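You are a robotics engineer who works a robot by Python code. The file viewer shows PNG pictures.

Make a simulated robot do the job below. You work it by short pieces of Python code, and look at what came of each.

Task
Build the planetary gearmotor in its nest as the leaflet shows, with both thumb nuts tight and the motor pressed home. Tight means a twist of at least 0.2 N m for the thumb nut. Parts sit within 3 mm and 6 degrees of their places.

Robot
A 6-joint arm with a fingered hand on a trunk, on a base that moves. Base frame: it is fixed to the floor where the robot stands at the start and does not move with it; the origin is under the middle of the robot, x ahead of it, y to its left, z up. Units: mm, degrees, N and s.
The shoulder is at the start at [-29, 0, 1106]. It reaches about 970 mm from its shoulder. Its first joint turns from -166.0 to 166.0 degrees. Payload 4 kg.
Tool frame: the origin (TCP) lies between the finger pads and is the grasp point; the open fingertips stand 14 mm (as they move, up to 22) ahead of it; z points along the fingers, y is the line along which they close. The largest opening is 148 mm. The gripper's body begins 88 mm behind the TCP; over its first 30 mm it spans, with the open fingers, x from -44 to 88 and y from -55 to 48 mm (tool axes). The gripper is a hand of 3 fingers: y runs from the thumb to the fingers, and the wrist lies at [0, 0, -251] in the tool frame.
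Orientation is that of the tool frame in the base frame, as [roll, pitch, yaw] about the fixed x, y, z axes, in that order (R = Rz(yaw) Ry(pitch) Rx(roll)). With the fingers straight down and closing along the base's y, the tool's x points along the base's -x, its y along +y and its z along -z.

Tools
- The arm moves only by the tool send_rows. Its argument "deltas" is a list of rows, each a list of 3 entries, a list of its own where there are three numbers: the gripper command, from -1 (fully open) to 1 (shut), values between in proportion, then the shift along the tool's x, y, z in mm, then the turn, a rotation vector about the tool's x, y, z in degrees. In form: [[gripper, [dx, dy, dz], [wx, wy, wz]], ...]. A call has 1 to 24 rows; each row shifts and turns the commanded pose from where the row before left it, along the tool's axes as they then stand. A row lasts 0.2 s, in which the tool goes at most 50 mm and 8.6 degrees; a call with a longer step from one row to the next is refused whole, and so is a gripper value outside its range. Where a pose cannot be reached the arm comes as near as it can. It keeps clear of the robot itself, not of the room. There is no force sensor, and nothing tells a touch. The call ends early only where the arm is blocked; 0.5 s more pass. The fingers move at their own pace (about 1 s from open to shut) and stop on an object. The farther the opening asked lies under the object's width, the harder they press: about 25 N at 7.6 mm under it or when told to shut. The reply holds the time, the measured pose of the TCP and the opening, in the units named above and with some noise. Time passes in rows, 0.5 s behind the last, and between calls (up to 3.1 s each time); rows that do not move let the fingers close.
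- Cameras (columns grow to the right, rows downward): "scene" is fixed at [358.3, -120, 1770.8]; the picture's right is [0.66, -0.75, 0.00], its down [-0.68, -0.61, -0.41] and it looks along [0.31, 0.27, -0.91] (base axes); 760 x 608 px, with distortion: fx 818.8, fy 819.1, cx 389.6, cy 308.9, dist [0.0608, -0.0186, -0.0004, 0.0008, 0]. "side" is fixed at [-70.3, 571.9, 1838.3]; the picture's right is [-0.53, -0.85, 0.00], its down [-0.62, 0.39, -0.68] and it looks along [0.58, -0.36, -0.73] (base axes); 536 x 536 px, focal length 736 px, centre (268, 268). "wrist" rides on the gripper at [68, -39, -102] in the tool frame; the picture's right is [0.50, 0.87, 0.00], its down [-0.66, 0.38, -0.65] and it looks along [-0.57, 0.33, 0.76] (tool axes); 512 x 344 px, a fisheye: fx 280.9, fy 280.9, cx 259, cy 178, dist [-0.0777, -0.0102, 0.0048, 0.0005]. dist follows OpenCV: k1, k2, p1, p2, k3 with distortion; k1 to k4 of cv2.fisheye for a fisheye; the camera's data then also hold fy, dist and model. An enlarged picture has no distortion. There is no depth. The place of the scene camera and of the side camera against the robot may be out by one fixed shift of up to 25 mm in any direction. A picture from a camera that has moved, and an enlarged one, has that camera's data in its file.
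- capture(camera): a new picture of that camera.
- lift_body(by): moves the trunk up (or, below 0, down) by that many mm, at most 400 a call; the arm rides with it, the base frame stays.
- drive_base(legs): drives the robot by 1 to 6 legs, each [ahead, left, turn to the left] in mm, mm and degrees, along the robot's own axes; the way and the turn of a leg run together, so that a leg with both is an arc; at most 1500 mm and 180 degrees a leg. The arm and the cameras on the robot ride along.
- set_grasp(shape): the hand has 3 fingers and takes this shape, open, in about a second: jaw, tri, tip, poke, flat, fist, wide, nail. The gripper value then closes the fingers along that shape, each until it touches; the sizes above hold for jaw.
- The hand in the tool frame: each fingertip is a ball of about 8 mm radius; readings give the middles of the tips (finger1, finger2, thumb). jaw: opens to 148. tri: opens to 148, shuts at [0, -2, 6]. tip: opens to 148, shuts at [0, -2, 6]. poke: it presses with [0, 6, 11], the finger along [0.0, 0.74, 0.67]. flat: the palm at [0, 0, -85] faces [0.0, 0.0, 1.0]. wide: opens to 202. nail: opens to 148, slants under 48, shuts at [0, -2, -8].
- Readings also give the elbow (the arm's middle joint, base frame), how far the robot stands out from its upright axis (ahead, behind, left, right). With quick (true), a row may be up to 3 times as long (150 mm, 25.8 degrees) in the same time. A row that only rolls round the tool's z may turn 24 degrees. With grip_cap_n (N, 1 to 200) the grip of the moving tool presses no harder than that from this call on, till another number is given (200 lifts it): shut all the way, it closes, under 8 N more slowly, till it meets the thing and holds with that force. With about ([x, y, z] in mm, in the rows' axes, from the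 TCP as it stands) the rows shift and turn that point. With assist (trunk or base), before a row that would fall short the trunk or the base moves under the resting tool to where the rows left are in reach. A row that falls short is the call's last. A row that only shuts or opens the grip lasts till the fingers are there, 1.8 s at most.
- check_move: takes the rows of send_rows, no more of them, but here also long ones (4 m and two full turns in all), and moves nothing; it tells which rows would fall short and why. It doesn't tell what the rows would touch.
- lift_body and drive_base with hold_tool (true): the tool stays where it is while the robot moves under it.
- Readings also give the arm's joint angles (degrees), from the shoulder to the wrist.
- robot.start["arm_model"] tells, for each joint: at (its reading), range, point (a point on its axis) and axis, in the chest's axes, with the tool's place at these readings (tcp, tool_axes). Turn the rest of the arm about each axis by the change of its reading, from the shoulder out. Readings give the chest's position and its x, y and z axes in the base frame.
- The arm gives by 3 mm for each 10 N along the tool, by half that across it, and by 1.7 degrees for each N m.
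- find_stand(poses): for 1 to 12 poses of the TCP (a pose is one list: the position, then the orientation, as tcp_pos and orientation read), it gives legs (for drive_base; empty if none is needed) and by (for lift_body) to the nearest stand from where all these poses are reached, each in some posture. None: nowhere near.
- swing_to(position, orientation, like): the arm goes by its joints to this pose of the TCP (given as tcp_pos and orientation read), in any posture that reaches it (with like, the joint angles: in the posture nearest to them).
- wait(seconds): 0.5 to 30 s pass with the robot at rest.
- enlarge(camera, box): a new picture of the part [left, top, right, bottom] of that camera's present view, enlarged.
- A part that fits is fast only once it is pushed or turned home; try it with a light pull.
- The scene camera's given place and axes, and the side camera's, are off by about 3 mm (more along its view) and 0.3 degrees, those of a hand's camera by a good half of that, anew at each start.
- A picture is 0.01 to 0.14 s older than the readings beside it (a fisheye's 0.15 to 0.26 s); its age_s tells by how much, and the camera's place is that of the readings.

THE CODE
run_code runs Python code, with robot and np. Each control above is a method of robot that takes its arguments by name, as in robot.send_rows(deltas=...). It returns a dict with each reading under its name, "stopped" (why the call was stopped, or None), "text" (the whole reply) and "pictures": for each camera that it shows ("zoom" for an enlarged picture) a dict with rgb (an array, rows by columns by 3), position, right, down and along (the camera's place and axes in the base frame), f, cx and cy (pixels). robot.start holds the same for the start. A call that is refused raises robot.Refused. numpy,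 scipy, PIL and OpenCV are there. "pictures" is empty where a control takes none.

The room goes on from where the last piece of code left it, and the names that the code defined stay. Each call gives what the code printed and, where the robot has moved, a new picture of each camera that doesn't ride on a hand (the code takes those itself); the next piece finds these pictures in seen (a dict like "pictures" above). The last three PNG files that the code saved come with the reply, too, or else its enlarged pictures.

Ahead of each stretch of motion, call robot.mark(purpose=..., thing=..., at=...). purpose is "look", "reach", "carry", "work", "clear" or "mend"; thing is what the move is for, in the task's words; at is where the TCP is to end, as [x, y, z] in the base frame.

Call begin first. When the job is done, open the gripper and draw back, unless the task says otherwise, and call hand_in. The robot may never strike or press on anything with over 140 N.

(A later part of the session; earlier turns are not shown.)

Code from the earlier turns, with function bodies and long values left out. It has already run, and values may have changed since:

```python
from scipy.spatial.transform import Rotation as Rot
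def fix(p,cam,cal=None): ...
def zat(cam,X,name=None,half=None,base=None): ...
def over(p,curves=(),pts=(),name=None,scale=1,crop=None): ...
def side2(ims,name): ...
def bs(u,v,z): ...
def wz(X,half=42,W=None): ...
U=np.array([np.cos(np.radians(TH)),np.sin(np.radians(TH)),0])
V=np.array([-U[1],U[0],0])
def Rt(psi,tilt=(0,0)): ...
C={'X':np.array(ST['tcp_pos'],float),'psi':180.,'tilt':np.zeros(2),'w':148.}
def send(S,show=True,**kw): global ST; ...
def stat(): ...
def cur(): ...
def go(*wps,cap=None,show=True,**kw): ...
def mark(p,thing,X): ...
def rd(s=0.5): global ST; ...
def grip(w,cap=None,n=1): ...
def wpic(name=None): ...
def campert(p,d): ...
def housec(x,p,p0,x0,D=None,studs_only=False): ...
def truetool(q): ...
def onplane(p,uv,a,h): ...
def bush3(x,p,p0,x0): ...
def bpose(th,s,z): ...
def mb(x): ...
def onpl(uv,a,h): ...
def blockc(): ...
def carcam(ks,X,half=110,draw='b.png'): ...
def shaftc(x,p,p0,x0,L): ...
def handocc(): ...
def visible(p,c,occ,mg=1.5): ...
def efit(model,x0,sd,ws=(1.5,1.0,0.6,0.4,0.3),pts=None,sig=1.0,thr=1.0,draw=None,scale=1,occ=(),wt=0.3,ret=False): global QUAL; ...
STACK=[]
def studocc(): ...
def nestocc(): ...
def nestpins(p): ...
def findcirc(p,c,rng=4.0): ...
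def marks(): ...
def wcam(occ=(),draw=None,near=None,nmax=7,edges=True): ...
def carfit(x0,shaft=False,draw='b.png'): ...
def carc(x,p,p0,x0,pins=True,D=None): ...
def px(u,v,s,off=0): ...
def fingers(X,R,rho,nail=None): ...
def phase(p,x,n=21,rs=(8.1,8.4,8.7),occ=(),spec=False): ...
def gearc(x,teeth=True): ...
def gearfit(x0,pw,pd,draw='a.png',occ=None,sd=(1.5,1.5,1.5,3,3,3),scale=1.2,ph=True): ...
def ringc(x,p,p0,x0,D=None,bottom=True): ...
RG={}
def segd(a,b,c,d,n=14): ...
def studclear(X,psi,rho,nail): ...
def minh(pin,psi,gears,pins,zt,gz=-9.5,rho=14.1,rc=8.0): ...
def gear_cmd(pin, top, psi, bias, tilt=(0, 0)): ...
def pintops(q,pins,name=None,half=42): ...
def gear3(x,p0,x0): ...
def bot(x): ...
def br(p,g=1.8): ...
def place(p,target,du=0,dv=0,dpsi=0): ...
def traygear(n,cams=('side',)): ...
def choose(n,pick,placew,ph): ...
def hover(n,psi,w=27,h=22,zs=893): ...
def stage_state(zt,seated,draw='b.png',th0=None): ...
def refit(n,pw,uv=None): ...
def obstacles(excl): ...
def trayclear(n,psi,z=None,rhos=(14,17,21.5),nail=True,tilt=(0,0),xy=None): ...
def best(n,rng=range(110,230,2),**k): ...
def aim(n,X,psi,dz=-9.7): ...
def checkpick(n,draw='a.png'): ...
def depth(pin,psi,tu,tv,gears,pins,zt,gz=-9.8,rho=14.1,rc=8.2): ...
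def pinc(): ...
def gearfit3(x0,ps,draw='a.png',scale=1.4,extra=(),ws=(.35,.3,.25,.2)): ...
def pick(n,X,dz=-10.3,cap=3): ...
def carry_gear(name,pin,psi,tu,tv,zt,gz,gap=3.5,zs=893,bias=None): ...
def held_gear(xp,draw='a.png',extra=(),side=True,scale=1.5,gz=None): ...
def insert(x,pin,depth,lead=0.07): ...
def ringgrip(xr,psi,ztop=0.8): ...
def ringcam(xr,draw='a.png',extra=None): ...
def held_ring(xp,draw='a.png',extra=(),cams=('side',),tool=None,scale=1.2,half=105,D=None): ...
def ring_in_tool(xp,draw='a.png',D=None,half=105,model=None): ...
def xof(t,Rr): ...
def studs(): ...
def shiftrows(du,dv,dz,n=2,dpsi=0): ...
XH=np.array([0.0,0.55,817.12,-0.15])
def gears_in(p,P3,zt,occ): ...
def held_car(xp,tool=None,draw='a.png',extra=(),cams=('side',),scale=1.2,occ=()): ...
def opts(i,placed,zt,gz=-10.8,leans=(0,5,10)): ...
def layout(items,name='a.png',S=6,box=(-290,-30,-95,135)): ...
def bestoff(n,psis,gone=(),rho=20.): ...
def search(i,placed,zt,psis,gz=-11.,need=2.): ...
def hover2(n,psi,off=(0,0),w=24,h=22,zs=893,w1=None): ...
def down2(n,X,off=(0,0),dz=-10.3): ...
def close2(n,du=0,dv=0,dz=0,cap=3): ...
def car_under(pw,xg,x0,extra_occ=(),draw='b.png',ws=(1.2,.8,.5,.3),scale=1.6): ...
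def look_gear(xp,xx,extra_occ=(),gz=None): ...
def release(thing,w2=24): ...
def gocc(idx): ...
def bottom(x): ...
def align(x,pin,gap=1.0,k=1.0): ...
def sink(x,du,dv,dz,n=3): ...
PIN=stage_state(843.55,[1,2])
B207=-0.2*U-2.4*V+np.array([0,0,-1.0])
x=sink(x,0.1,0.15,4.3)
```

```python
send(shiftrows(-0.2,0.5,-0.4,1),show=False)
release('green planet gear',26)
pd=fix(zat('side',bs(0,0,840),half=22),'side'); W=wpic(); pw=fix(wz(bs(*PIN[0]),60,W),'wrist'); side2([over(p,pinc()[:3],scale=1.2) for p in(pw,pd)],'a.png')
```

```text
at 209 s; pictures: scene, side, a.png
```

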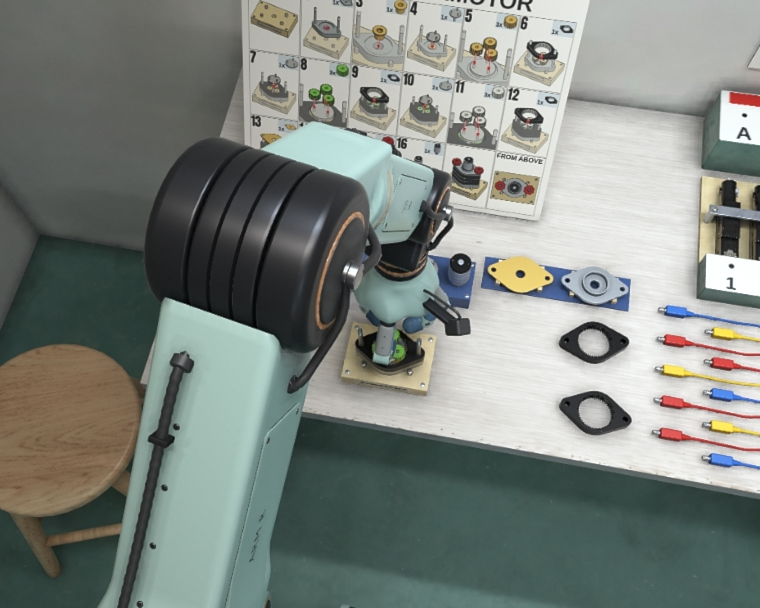

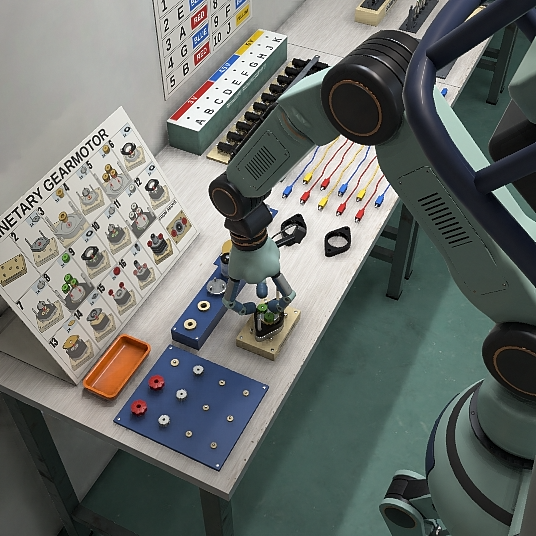

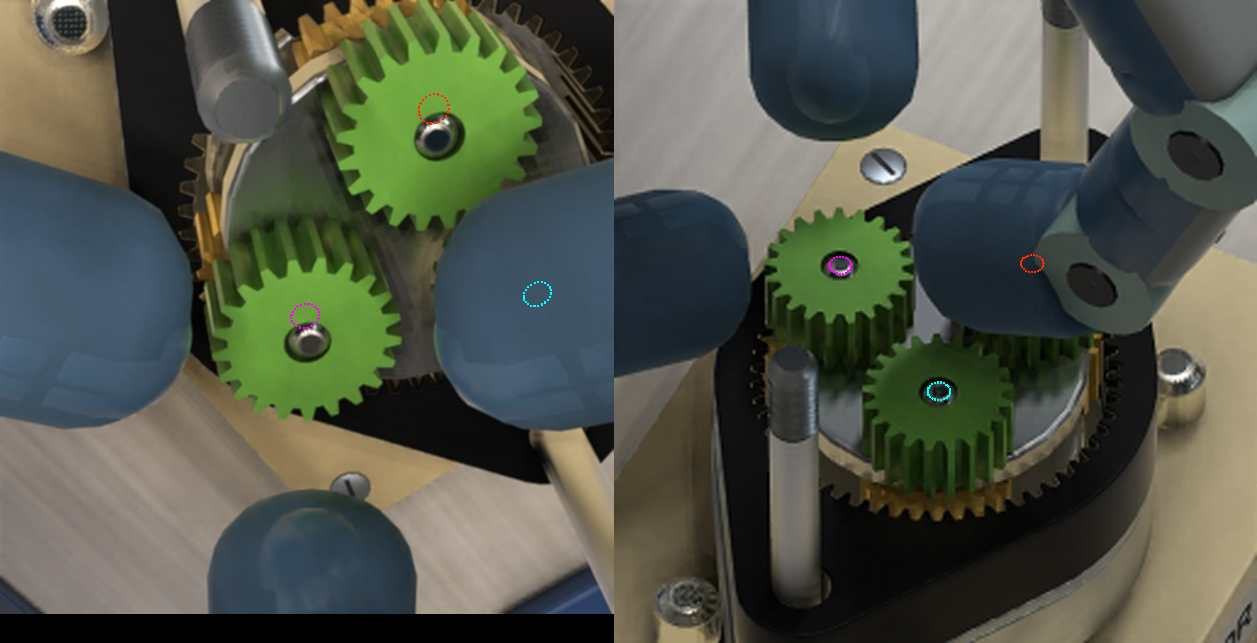

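```python
def chk(X,psi,tilt=(0,0)):
    R=Rt(C['psi'],C['tilt']); R2=Rt(psi,tilt)
    r=robot.check_move(deltas=[[0,[float(v) for v in R.T@(X-C['X'])],[float(v) for v in np.degrees(Rot.from_matrix(R.T@R2).as_rotvec())]]]); print(r['text'][:400])
for n in('r2','r3'):
    Xg,rho=ringgrip(RG[n],210+RG[n][3],0.9); chk(Xg,210+RG[n][3])
top=bs(12,16,906)
mark('clear','green planet gear',top)
go({'X':C['X']+[0,0,35]+2*V,'v':25,'r':12,'tilt':C['tilt']*0.5},{'X':top,'tilt':(0,0),'psi':208,'v':25},show=False)
ST=robot.set_grasp(shape='tip'); C['w']=148; stat()
W,dW,qb=wcam(); X,R=truetool(qb)
pw=campert(fix(wz(bs(0,0,840),55,W),'wrist'),dW); xs,t0=gears_in(pw,PIN,843.55,studocc()); over(pw,sum([gearc(x_) for x_ in xs],[]),name='a.png',scale=1.4);
```

```text
every row is in reach
fingertips at the last pose, as now bent (base frame): [[830.0, -65.0, 803.0], [843.0, -31.0, 803.0], [866.0, -58.0, 803.0]]
every row is in reach
fingertips at the last pose, as now bent (base frame): [[751.0, -117.0, 803.0], [772.0, -88.0, 803.0], [787.0, -120.0, 803.0]]
t=211.1 tb=[ 11.09  12.75 904.6 ] psi=208.1 err(uvz)=[-0.91 -3.25 -1.4 ] rot=[0.08 0.27 0.08] w=139.6 q6=-133.7 tips=[[68.5, 40.8, 5.7], [-68.8, 39.4, 7.2], [-0.2, -79.7, 5.6]]
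cam [-0.4  -2.3  -2.8   0.4   0.2  -0.17] res [0.4 0.7 0.7 0.2 0.4 0.2 1.2]
true TCP [ 12.18  12.49 902.1 ] minus command [ 0.18 -3.51 -3.9 ] rot [-0.16  0.64 -0.02]
[  1.97  13.1  843.6    9.97] [(251, 0.74)]
[-10.32  -6.24 843.6   10.47] [(251, 0.74)]
[ 12.41  -7.54 843.6    1.91] [(251, 0.76)]
centre [ 1.35 -0.23] theta 87.0530125117748 mesh phase 17.102408910068167
at 211 s; pictures: scene, side, a.png
```

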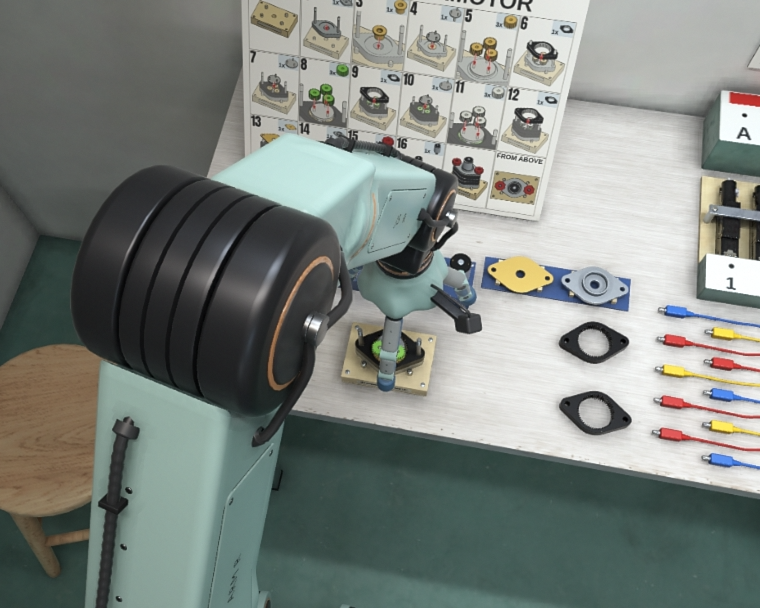

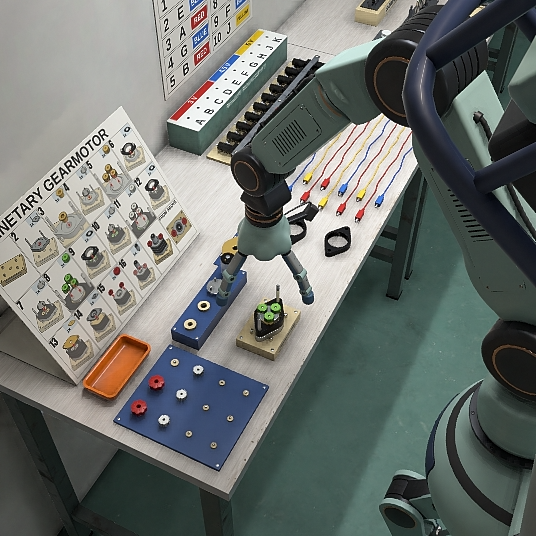

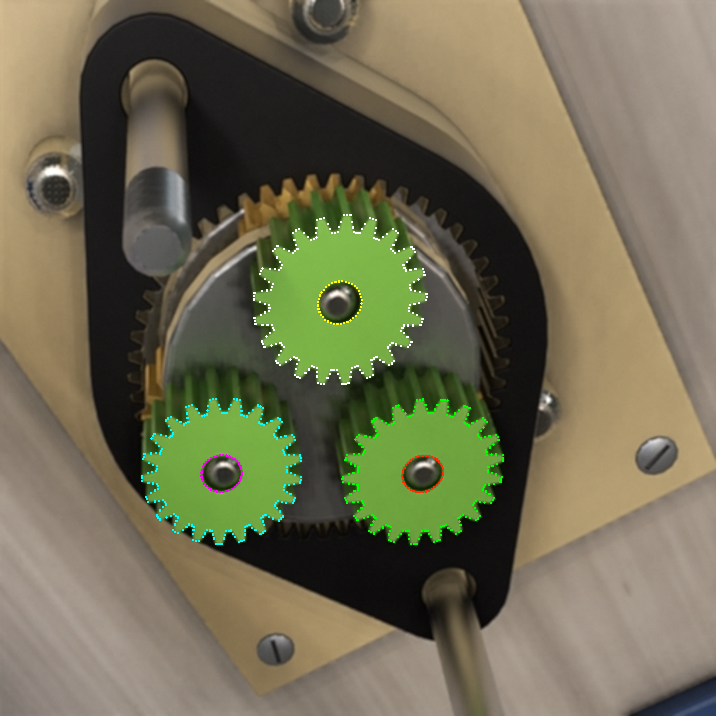

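```python
def ring_hover(n):
    psi=210+RG[n][3]; Xg,rho=ringgrip(RG[n],psi,0.7); mark('reach','ring gear',Xg); Xh=Xg+2.5*V
    go({'X':np.r_[Xh[:2],892],'psi':psi,'w':74,'v':42,'r':60},{'X':Xh+[0,0,24],'v':18},show=False); rd(0.5)
    pd=fix(zat('side',bs(*RG[n][:3]),half=44),'side'); x0=np.r_[RG[n],0,0]
    x=efit(lambda x:[(pd,ringc(x,pd,pd,x0))],x0,[2,2,.01,2,.01,.01],ws=(2,1.2,.8,.5,.3),occ=handocc(),draw='b.png'); print('side',x,QUAL)
    X,R=ringcam(RG[n]); return Xg,X
Xg,X=ring_hover('r2')
pd=fix(zat('side',bs(0,0,840),half=24),'side'); xs,t0=gears_in(pd,PIN,843.5,studocc())
```

```text
t=214.4 tb=[256.03  74.41 817.8 ] psi=219.1 err(uvz)=[ 0.32 -1.59 -1.18] rot=[ 0.08  0.06 -0.09] w=74.1 q6=-167.9 tips=[[39.5, 23.3, 6.3], [-39.1, 23.1, 4.6], [0.7, -45.2, 6.6]]
side [256.11  71.22 794.28   9.2   -0.    -0.  ] [(263, 0.86)]
cam [-1.   -0.38 -0.2  -0.02 -0.12 -0.15] [(263, 0.78)]
true TCP [256.49  72.42 817.07] minus command [ 0.78 -3.58 -1.9 ] rot [ 0.29 -0.06 -0.2 ]
[  1.05  13.24 843.55  10.16] [(251, 0.74)]
[-11.19  -6.25 843.55  10.5 ] [(251, 0.77)]
[ 11.61  -7.55 843.55   1.98] [(251, 0.77)]
centre [ 0.49 -0.18] theta 87.17180606431884 mesh phase 16.915733327498945
at 214 s; pictures: scene, side, b.png, a.png
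```

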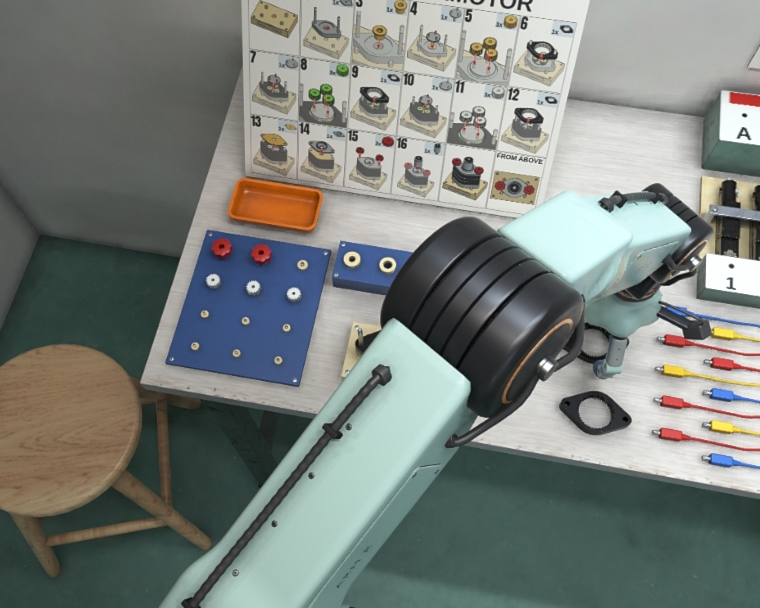

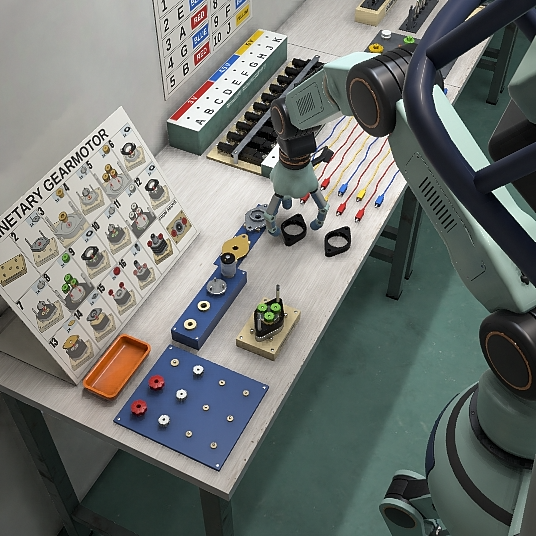

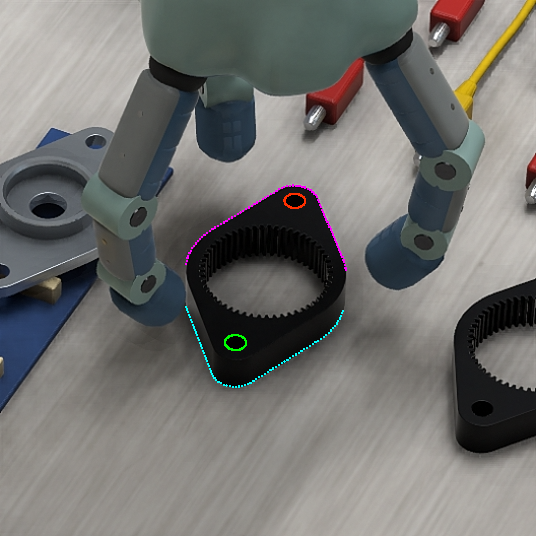

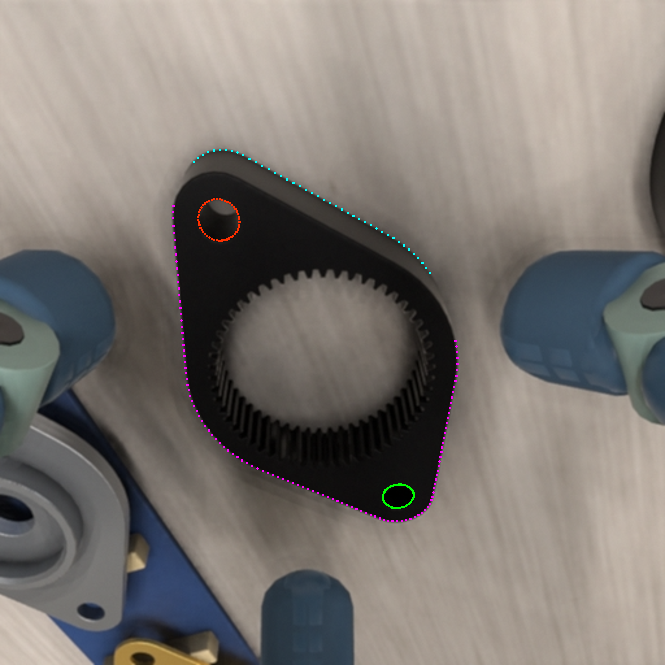

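```python
PIN=np.c_[xs[:,:2],[843.55]*3]
def ring_grab(n,Xg,X):
    Xt=C['X']+(Xg-Rt(C['psi'])@np.array([-.5,0.3,0])-X)-0.6*V; Xt[2]=RG[n][2]+1.0
    go({'X':Xt+[0,0,12],'v':8,'r':3},{'X':Xt+[0,0,3],'v':7,'r':1},{'X':Xt,'v':3,'w':66},show=False); grip(0,cap=7); 
    return ring_in_tool(RG[n])
tl,Rl=ring_grab('r2',Xg,X); Rn=Rt(C['psi']); print(xof(C['X']+Rn@tl,Rn@Rl))
```

```text
t=217.3 tb=[253.89  73.95 795.  ] psi=219.0 err(uvz)=[-1.6  -2.32 -0.28] rot=[ 0.14 -0.01 -0.19] w=54.3 q6=-167.9 tips=[[30.9, 17.6, 5.4], [-30.2, 17.3, 4.3], [0.6, -33.1, 5.3]]
wrist-only [254.79  72.8  794.74   8.73  -0.2   -0.25] [(245, 0.75)] in tool [ 1.01  1.87 -0.68]
[254.67  74.31 795.96   8.83  -0.26  -0.27]
at 217 s; pictures: scene, side, a.png
```

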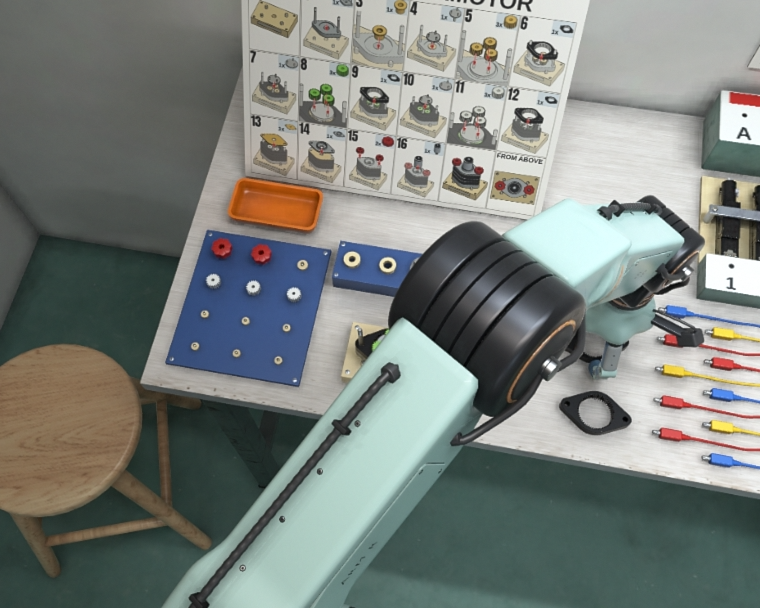

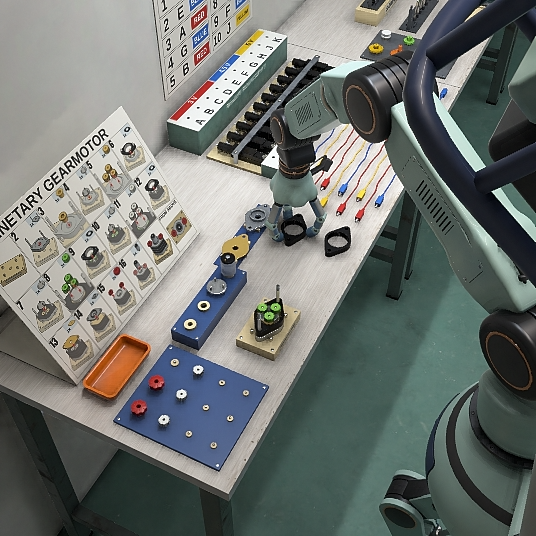

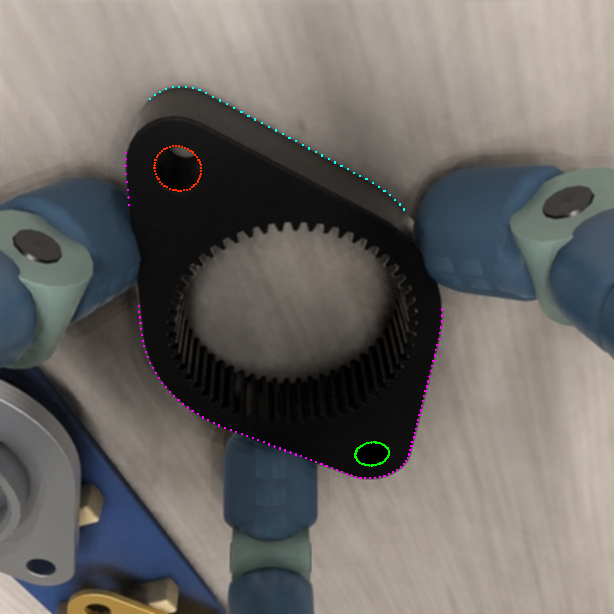

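```python
def ring_carry(tl,Rl,thing='ring gear',th=13.05,gap=3.0,cap=10):
    Rn=Rt(C['psi']); psi=C['psi']+XH[3]-xof(C['X'],Rn@Rl)[3]+0.1; Rn=Rt(psi)
    tg=bs(XH[0],XH[1],873+gap+th)-Rn@tl-(0.15*U-2.7*V+[0,0,0.0])
    mark('carry',thing,tg-[0,0,45])
    go({'dz':8,'v':8,'r':3},{'z':902,'v':32,'r':50},{'X':np.r_[tg[:2],902],'psi':psi,'v':38,'r':8},{'X':tg,'v':7},show=False,cap=cap); rd(0.6)
tl=tl+[.4,.6,-.5]; ring_carry(tl,Rl)
xr,tl,ps=held_ring(np.r_[XH[:2],889,0],tool=tl,extra=studs(),cams=('side','scene'),scale=1.0)
def studfit(ps,xr,th=13.,inner=19.):
    xh=efit(lambda x:[(p,housec(x,p,p,XH,studs_only=True)) for p in ps],np.r_[XH[:4],0,0],[1,1,.01,1,.05,.05],ws=(.8,.5,.3),occ=handocc()+[('dia',xr,xr[2],3.,inner),('dia',xr,xr[2]-th,3.,inner)]+STACK); print('studs',xh[:4],QUAL); return xh
STACK[:]=[('dia',XH,830.2,0.5),('disc',bs(0,0,843.5),22.,1)]
xh=studfit(ps,xr)
```

```text
t=221.0 tb=[  1.16   5.43 887.8 ] psi=210.3 err(uvz)=[-0.11 -0.28 -0.07] rot=[ 0.   -0.   -0.01] w=53.8 q6=-134.7 tips=[[31.9, 17.6, 6.1], [-29.2, 18.3, 4.9], [0.0, -32.6, 4.3]]
cam [ 0.51 -0.01 -1.97  0.05  0.18 -0.2 ] res [ 0.7  0.7  0.6  0.1 12.5  1.5]
true TCP [  1.67   4.99 887.  ] minus command [ 0.4  -0.72 -0.87] rot [-0.17  0.06 -0.08]
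ring [  0.55   2.4  887.87   0.32   0.22  -0.44] [(246, 0.66), (188, 0.82), (126, 0.88)] in tool [ 1.67  2.27 -0.86]
studs [  0.05   0.28 817.12  -0.16] [(43, 0.42), (49, 0.57), (49, 0.71)]
at 221 s; pictures: scene, side, a.png
```

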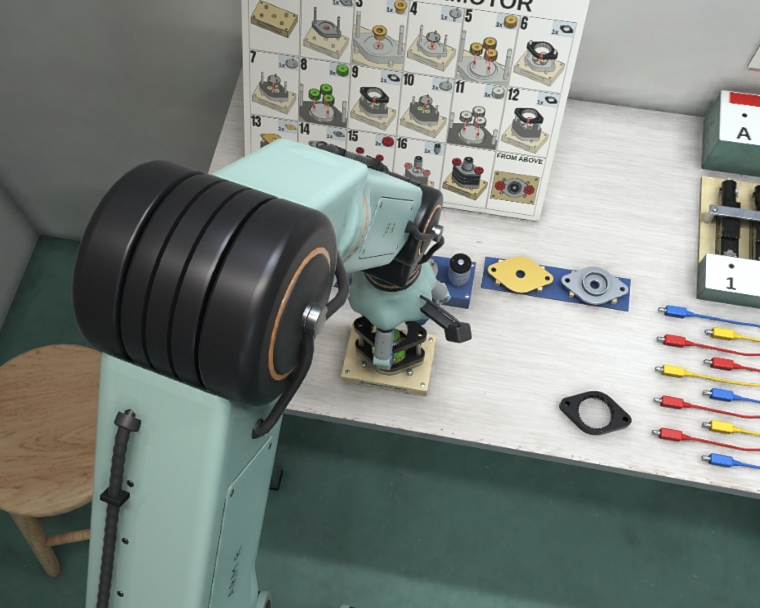

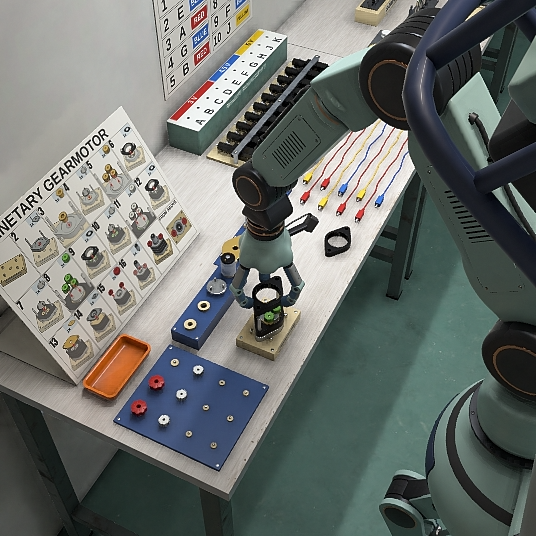

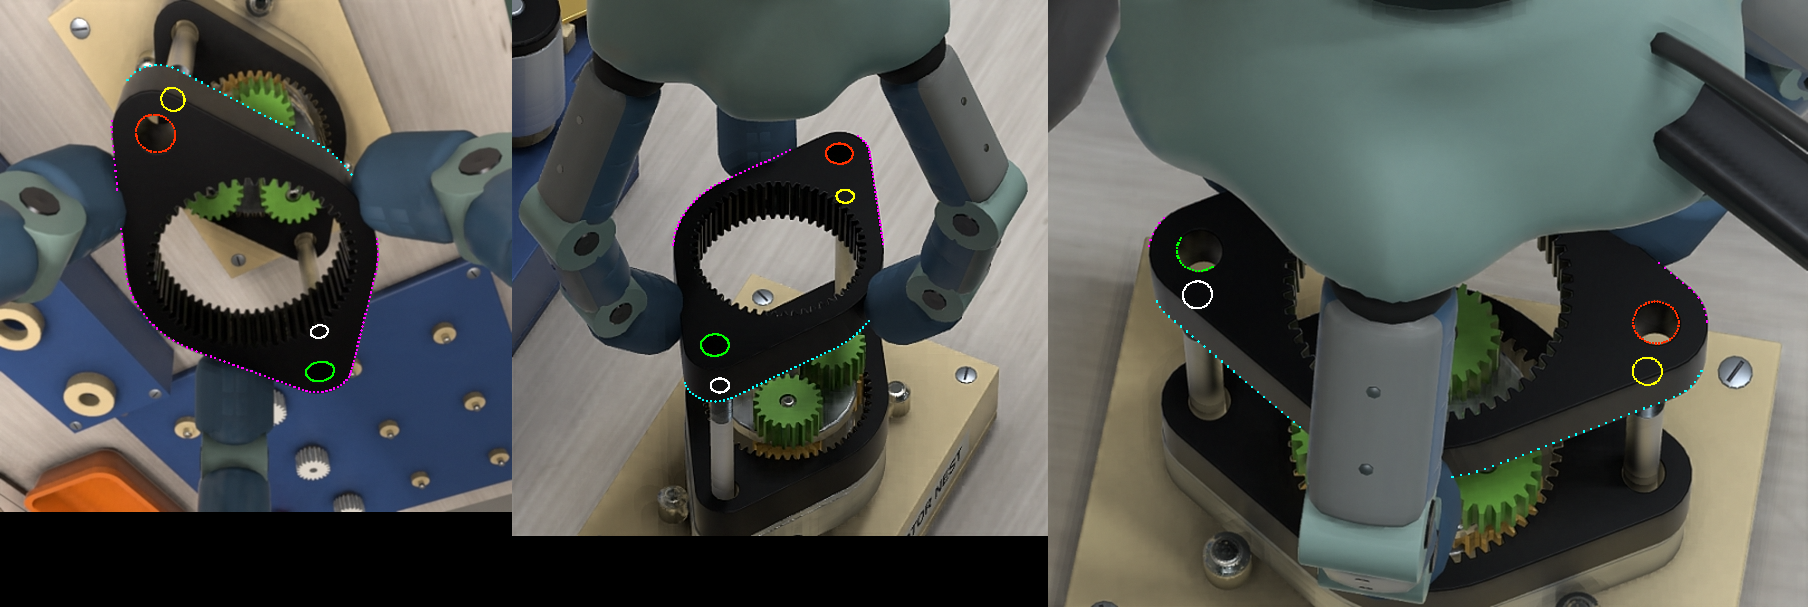

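```python
XH=np.array([0.05,0.4,817.12,-0.16])
send(shiftrows(-0.45,-1.5,-0.6,2,-0.45),show=False); rd(0.5)
xr,tl,ps=held_ring(np.r_[XH[:2],887.3,0],tool=tl,extra=studs(),cams=('side','scene'),scale=1.0)
```

```text
t=222.4 tb=[  0.83   3.53 887.9 ] psi=209.8 err(uvz)=[ 0.01 -0.68  0.63] rot=[-0.    0.   -0.06] w=53.5 q6=-134.2 tips=[[31.9, 17.6, 6.1], [-29.2, 18.3, 4.9], [0.0, -32.6, 4.3]]
cam [-0.46 -1.26 -0.03 -0.03  0.32 -0.19] res [ 0.1  0.2  1.   0.2 12.2  0.7  0.3]
true TCP [  1.15   3.17 886.79] minus command [ 0.33 -1.04 -0.47] rot [-0.34  0.12 -0.11]
ring [  0.01   0.12 887.55   0.01   1.07  -0.29] [(247, 0.32), (192, 0.8), (128, 0.74)] in tool [ 2.08  2.5  -0.74]
at 222 s; pictures: scene, side, a.png
```

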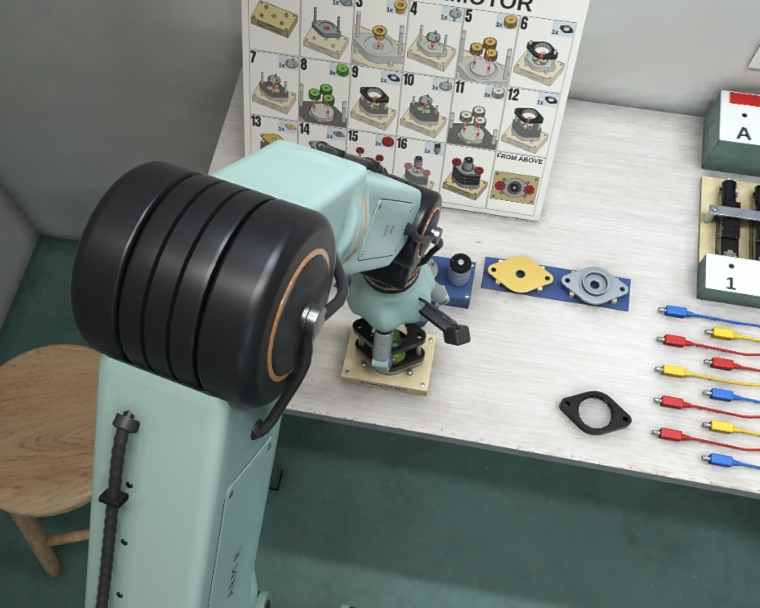

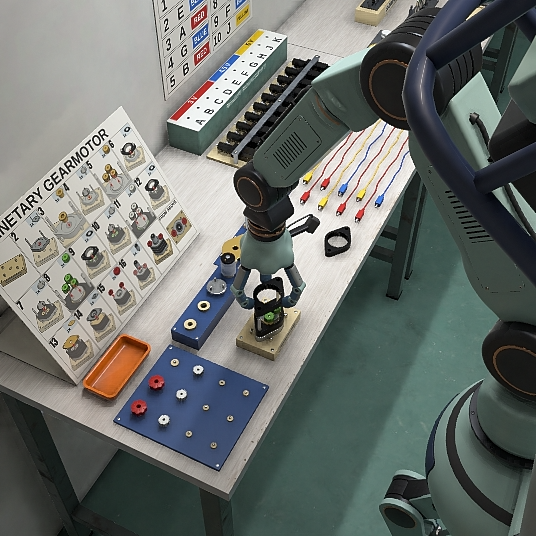

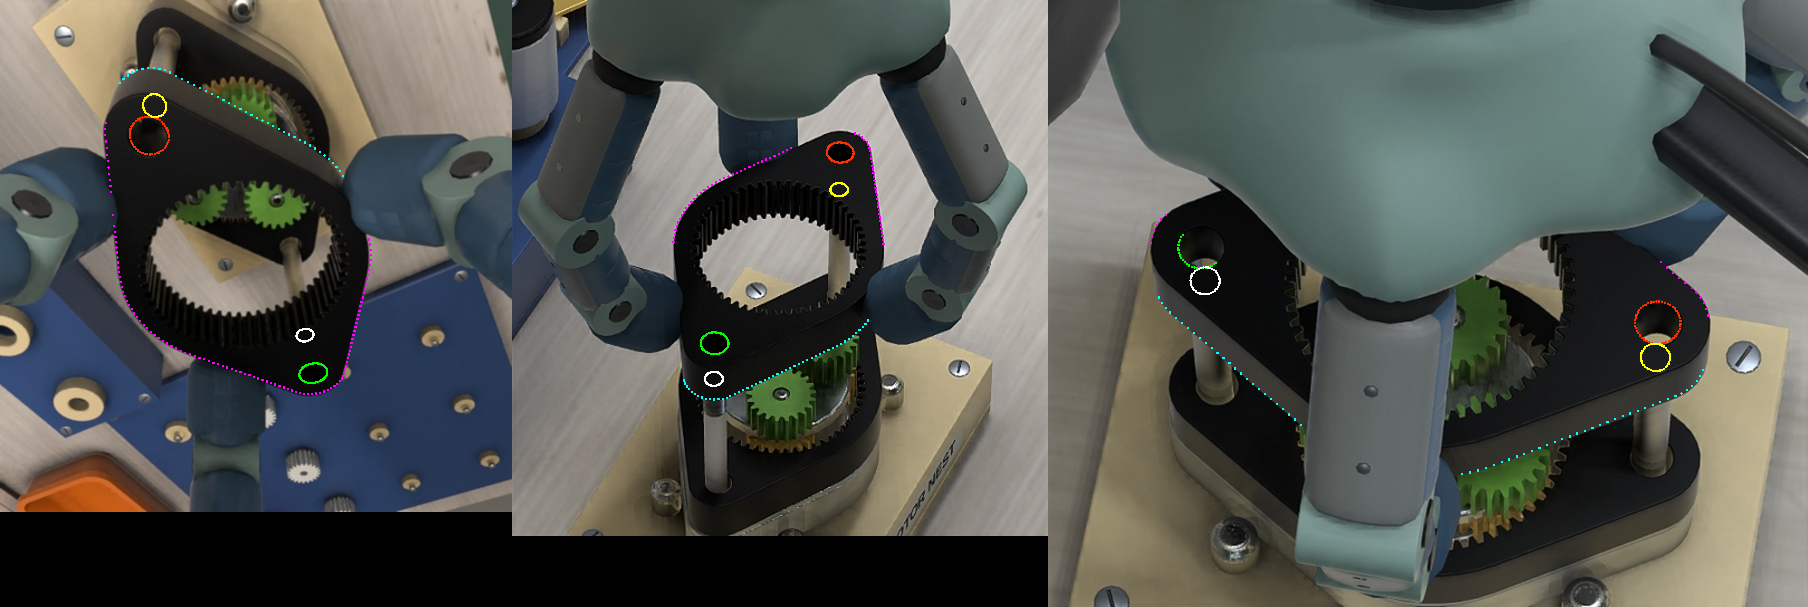

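```python
s=cur(); s[:3]+=0.3*V; send([s-np.r_[0,0,d,0,0,0,0] for d in(1.0,2.2,3.8,6.5)],show=False); rd(0.5)
xr,tl2,ps=held_ring(np.r_[XH[:2],881,0],tool=tl,extra=studs(),cams=('side','scene'),scale=1.0,draw='b.png')
if xr[2]<882.3 and max(abs(xr[4]),abs(xr[5]))<2:
    tl=tl2; cen=PIN[:,:2].mean(0); d=(cen+XH[:2])/2-xr[:2]
    go({'X':C['X']+d[0]*U+d[1]*V+[0,0,-6],'v':6,'r':2},{'dz':858.2-xr[2]+6,'v':8},show=False); rd(0.5)
    xr,tl,ps=held_ring(np.r_[XH[:2],858,0],tool=tl,cams=('side','scene'),scale=1.0)
```

```text
t=223.9 tb=[  1.15   3.69 880.4 ] psi=209.8 err(uvz)=[ 0.33 -0.82 -0.37] rot=[-0.    0.   -0.06] w=54.1 q6=-134.3 tips=[[31.1, 18.0, 5.1], [-29.2, 18.3, 4.9], [0.0, -32.6, 4.3]]
cam [-0.56 -0.22 -1.92 -0.05  0.17 -0.15] res [ 0.8  0.8  0.8  0.4 28.9  1.5]
true TCP [  1.19   2.72 878.89] minus command [ 0.37 -1.79 -1.88] rot [-0.16  0.08 -0.13]
ring [  0.18   0.45 879.88  -0.08  -0.68  -0.3 ] [(246, 0.59), (193, 0.82), (126, 0.8)] in tool [ 1.47  2.   -0.98]
t=225.7 tb=[  0.94   2.18 859.4 ] psi=209.8 err(uvz)=[ 0.03 -1.99  0.31] rot=[-0.    0.   -0.06] w=54.2 q6=-134.6 tips=[[31.8, 19.1, 5.1], [-29.2, 18.3, 4.9], [0.0, -32.6, 4.3]]
cam [-0.68 -1.5  -0.33 -0.05  0.1  -0.15] res [ 0.8  0.4  0.5  0.8  0.3 23.   2. ]
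true TCP [  0.71   1.61 858.27] minus command [-0.2  -2.56 -0.82] rot [-0.12  0.06 -0.09]
ring [ -0.44  -0.65 859.52  -0.31  -1.2   -0.56] [(199, 0.64), (161, 0.78), (94, 0.94)] in tool [ 1.39  2.12 -1.24]
at 226 s; pictures: scene, side, b.png, a.png
```

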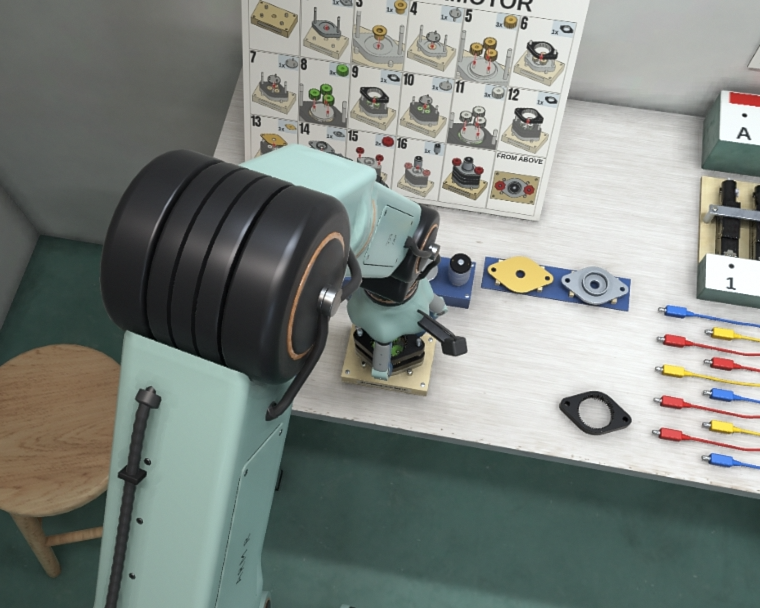

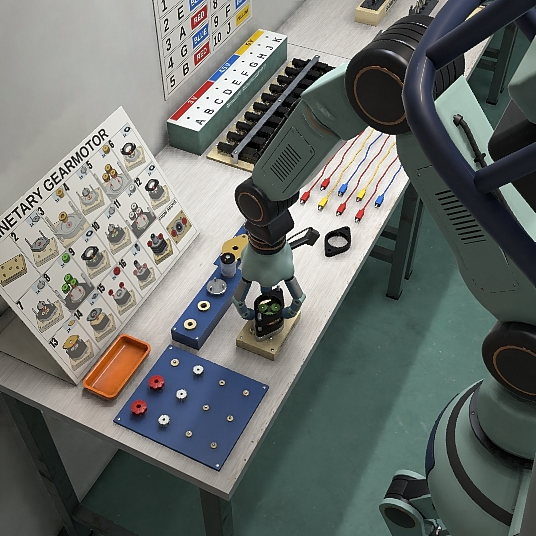

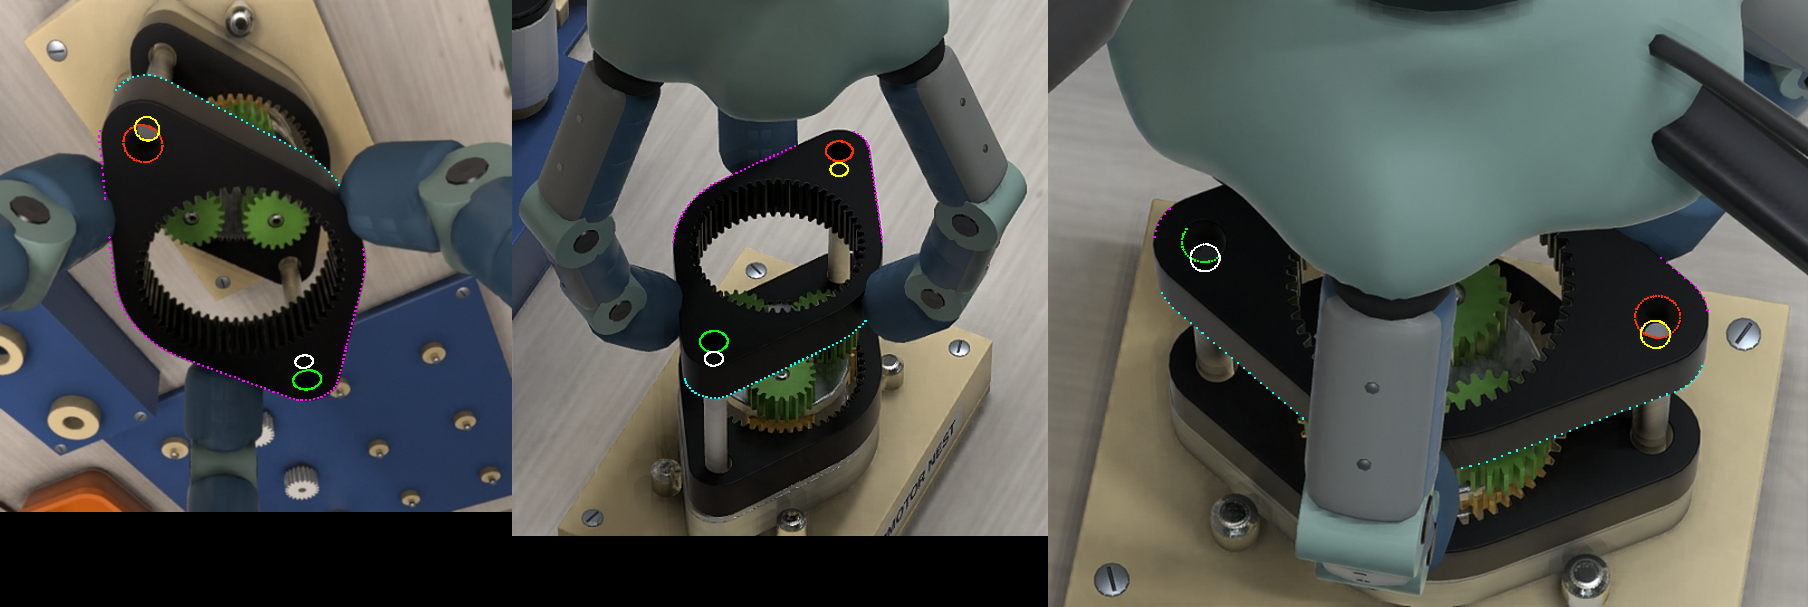

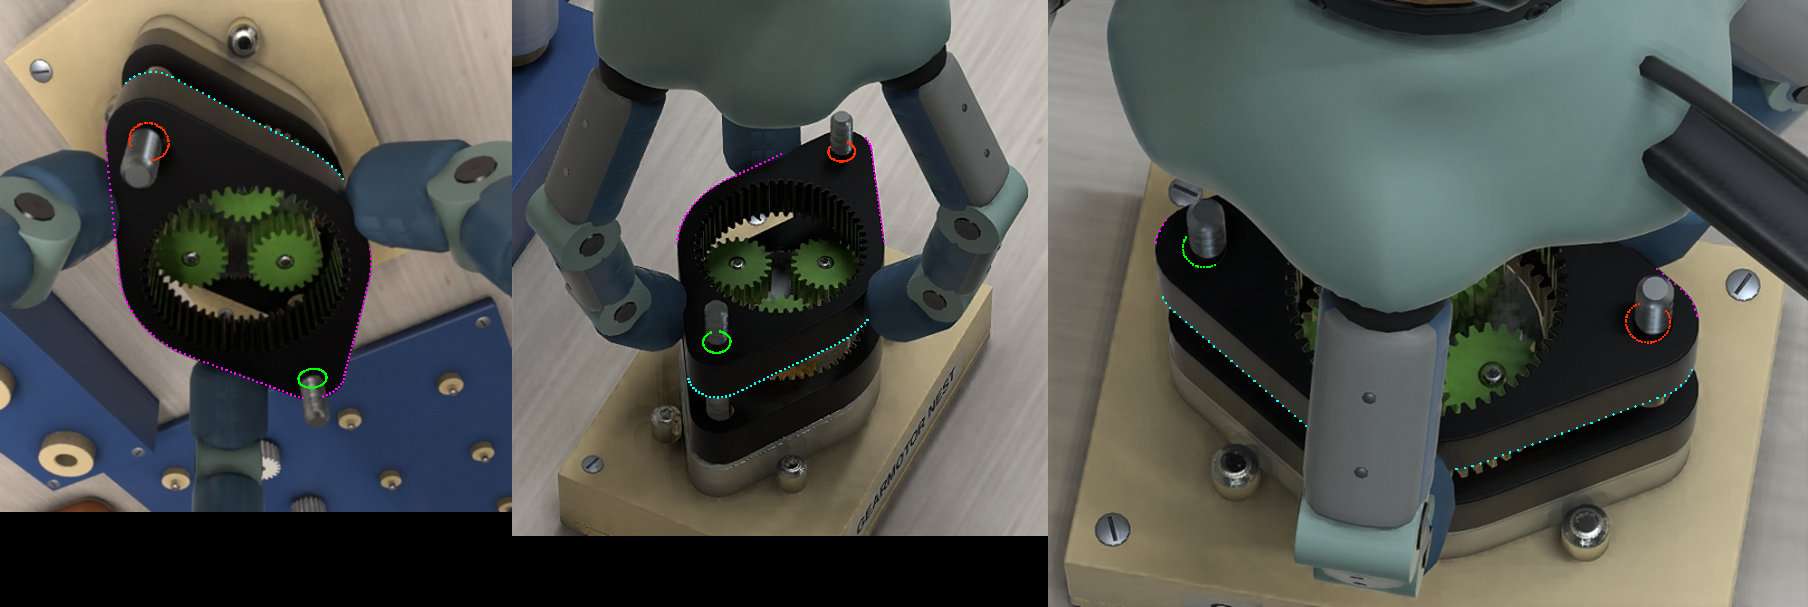

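```python
s=shiftrows(0.7,0.85,-1.2,1)[0]; send([s]+[s-np.r_[0,0,d,0,0,0,0] for d in(1.2,2.4,3.8,5.6)],show=False); rd(0.5)
xr,tl2,ps=held_ring(np.r_[XH[:2],853,0],tool=tl,cams=('side','scene'),scale=1.0,draw='b.png')
if xr[2]<854.3 and max(abs(xr[4]),abs(xr[5]))<2:
    tl=tl2; d=XH[:2]-xr[:2]; dz=843.0-xr[2]
    go({'X':C['X']+d[0]*U+d[1]*V+[0,0,dz+2.5],'v':4,'r':1},{'dz':-2.7,'v':2},show=False); rd(0.5)
    xr,tl,ps=held_ring(np.r_[XH[:2],843.2,0],tool=tl,cams=('side','scene'),scale=1.0)
```

```text
t=227.4 tb=[  0.67   3.86 852.2 ] psi=209.8 err(uvz)=[-0.94 -1.16 -0.09] rot=[-0.    0.   -0.06] w=54.2 q6=-134.6 tips=[[31.8, 19.1, 5.1], [-29.2, 18.3, 4.9], [0.0, -32.6, 4.3]]
cam [-0.13 -0.76 -0.34  0.01  0.16 -0.09] res [ 0.9  0.7  1.4  0.3  0.3  0.3 27.6]
true TCP [  0.68   2.15 851.24] minus command [-0.93 -2.87 -1.05] rot [-0.12  0.05 -0.09]
ring [ -0.49  -0.12 852.46  -0.47  -1.41  -0.48] [(195, 0.7), (164, 0.73), (99, 0.92)] in tool [ 1.4   2.15 -1.21]
t=229.2 tb=[  0.97   4.73 843.3 ] psi=209.8 err(uvz)=[-1.19 -0.81  0.67] rot=[ 0.12  0.19 -0.06] w=54.2 q6=-135.0 tips=[[31.8, 19.1, 5.1], [-29.2, 18.3, 4.9], [0.0, -32.6, 4.3]]
cam [-0.12 -0.8  -1.99  0.04 -0.05 -0.19] res [ 1.2  1.6  1.   0.4  0.6 23.5]
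true TCP [  2.3    3.55 842.12] minus command [ 0.14 -1.99 -0.51] rot [ 0.04  0.07 -0.17]
ring [  0.92   0.94 843.73  -0.42  -1.41  -0.18] [(199, 0.66), (142, 0.74), (86, 0.9)] in tool [ 1.59  2.49 -1.61]
at 229 s; pictures: scene, side, b.png, a.png
```

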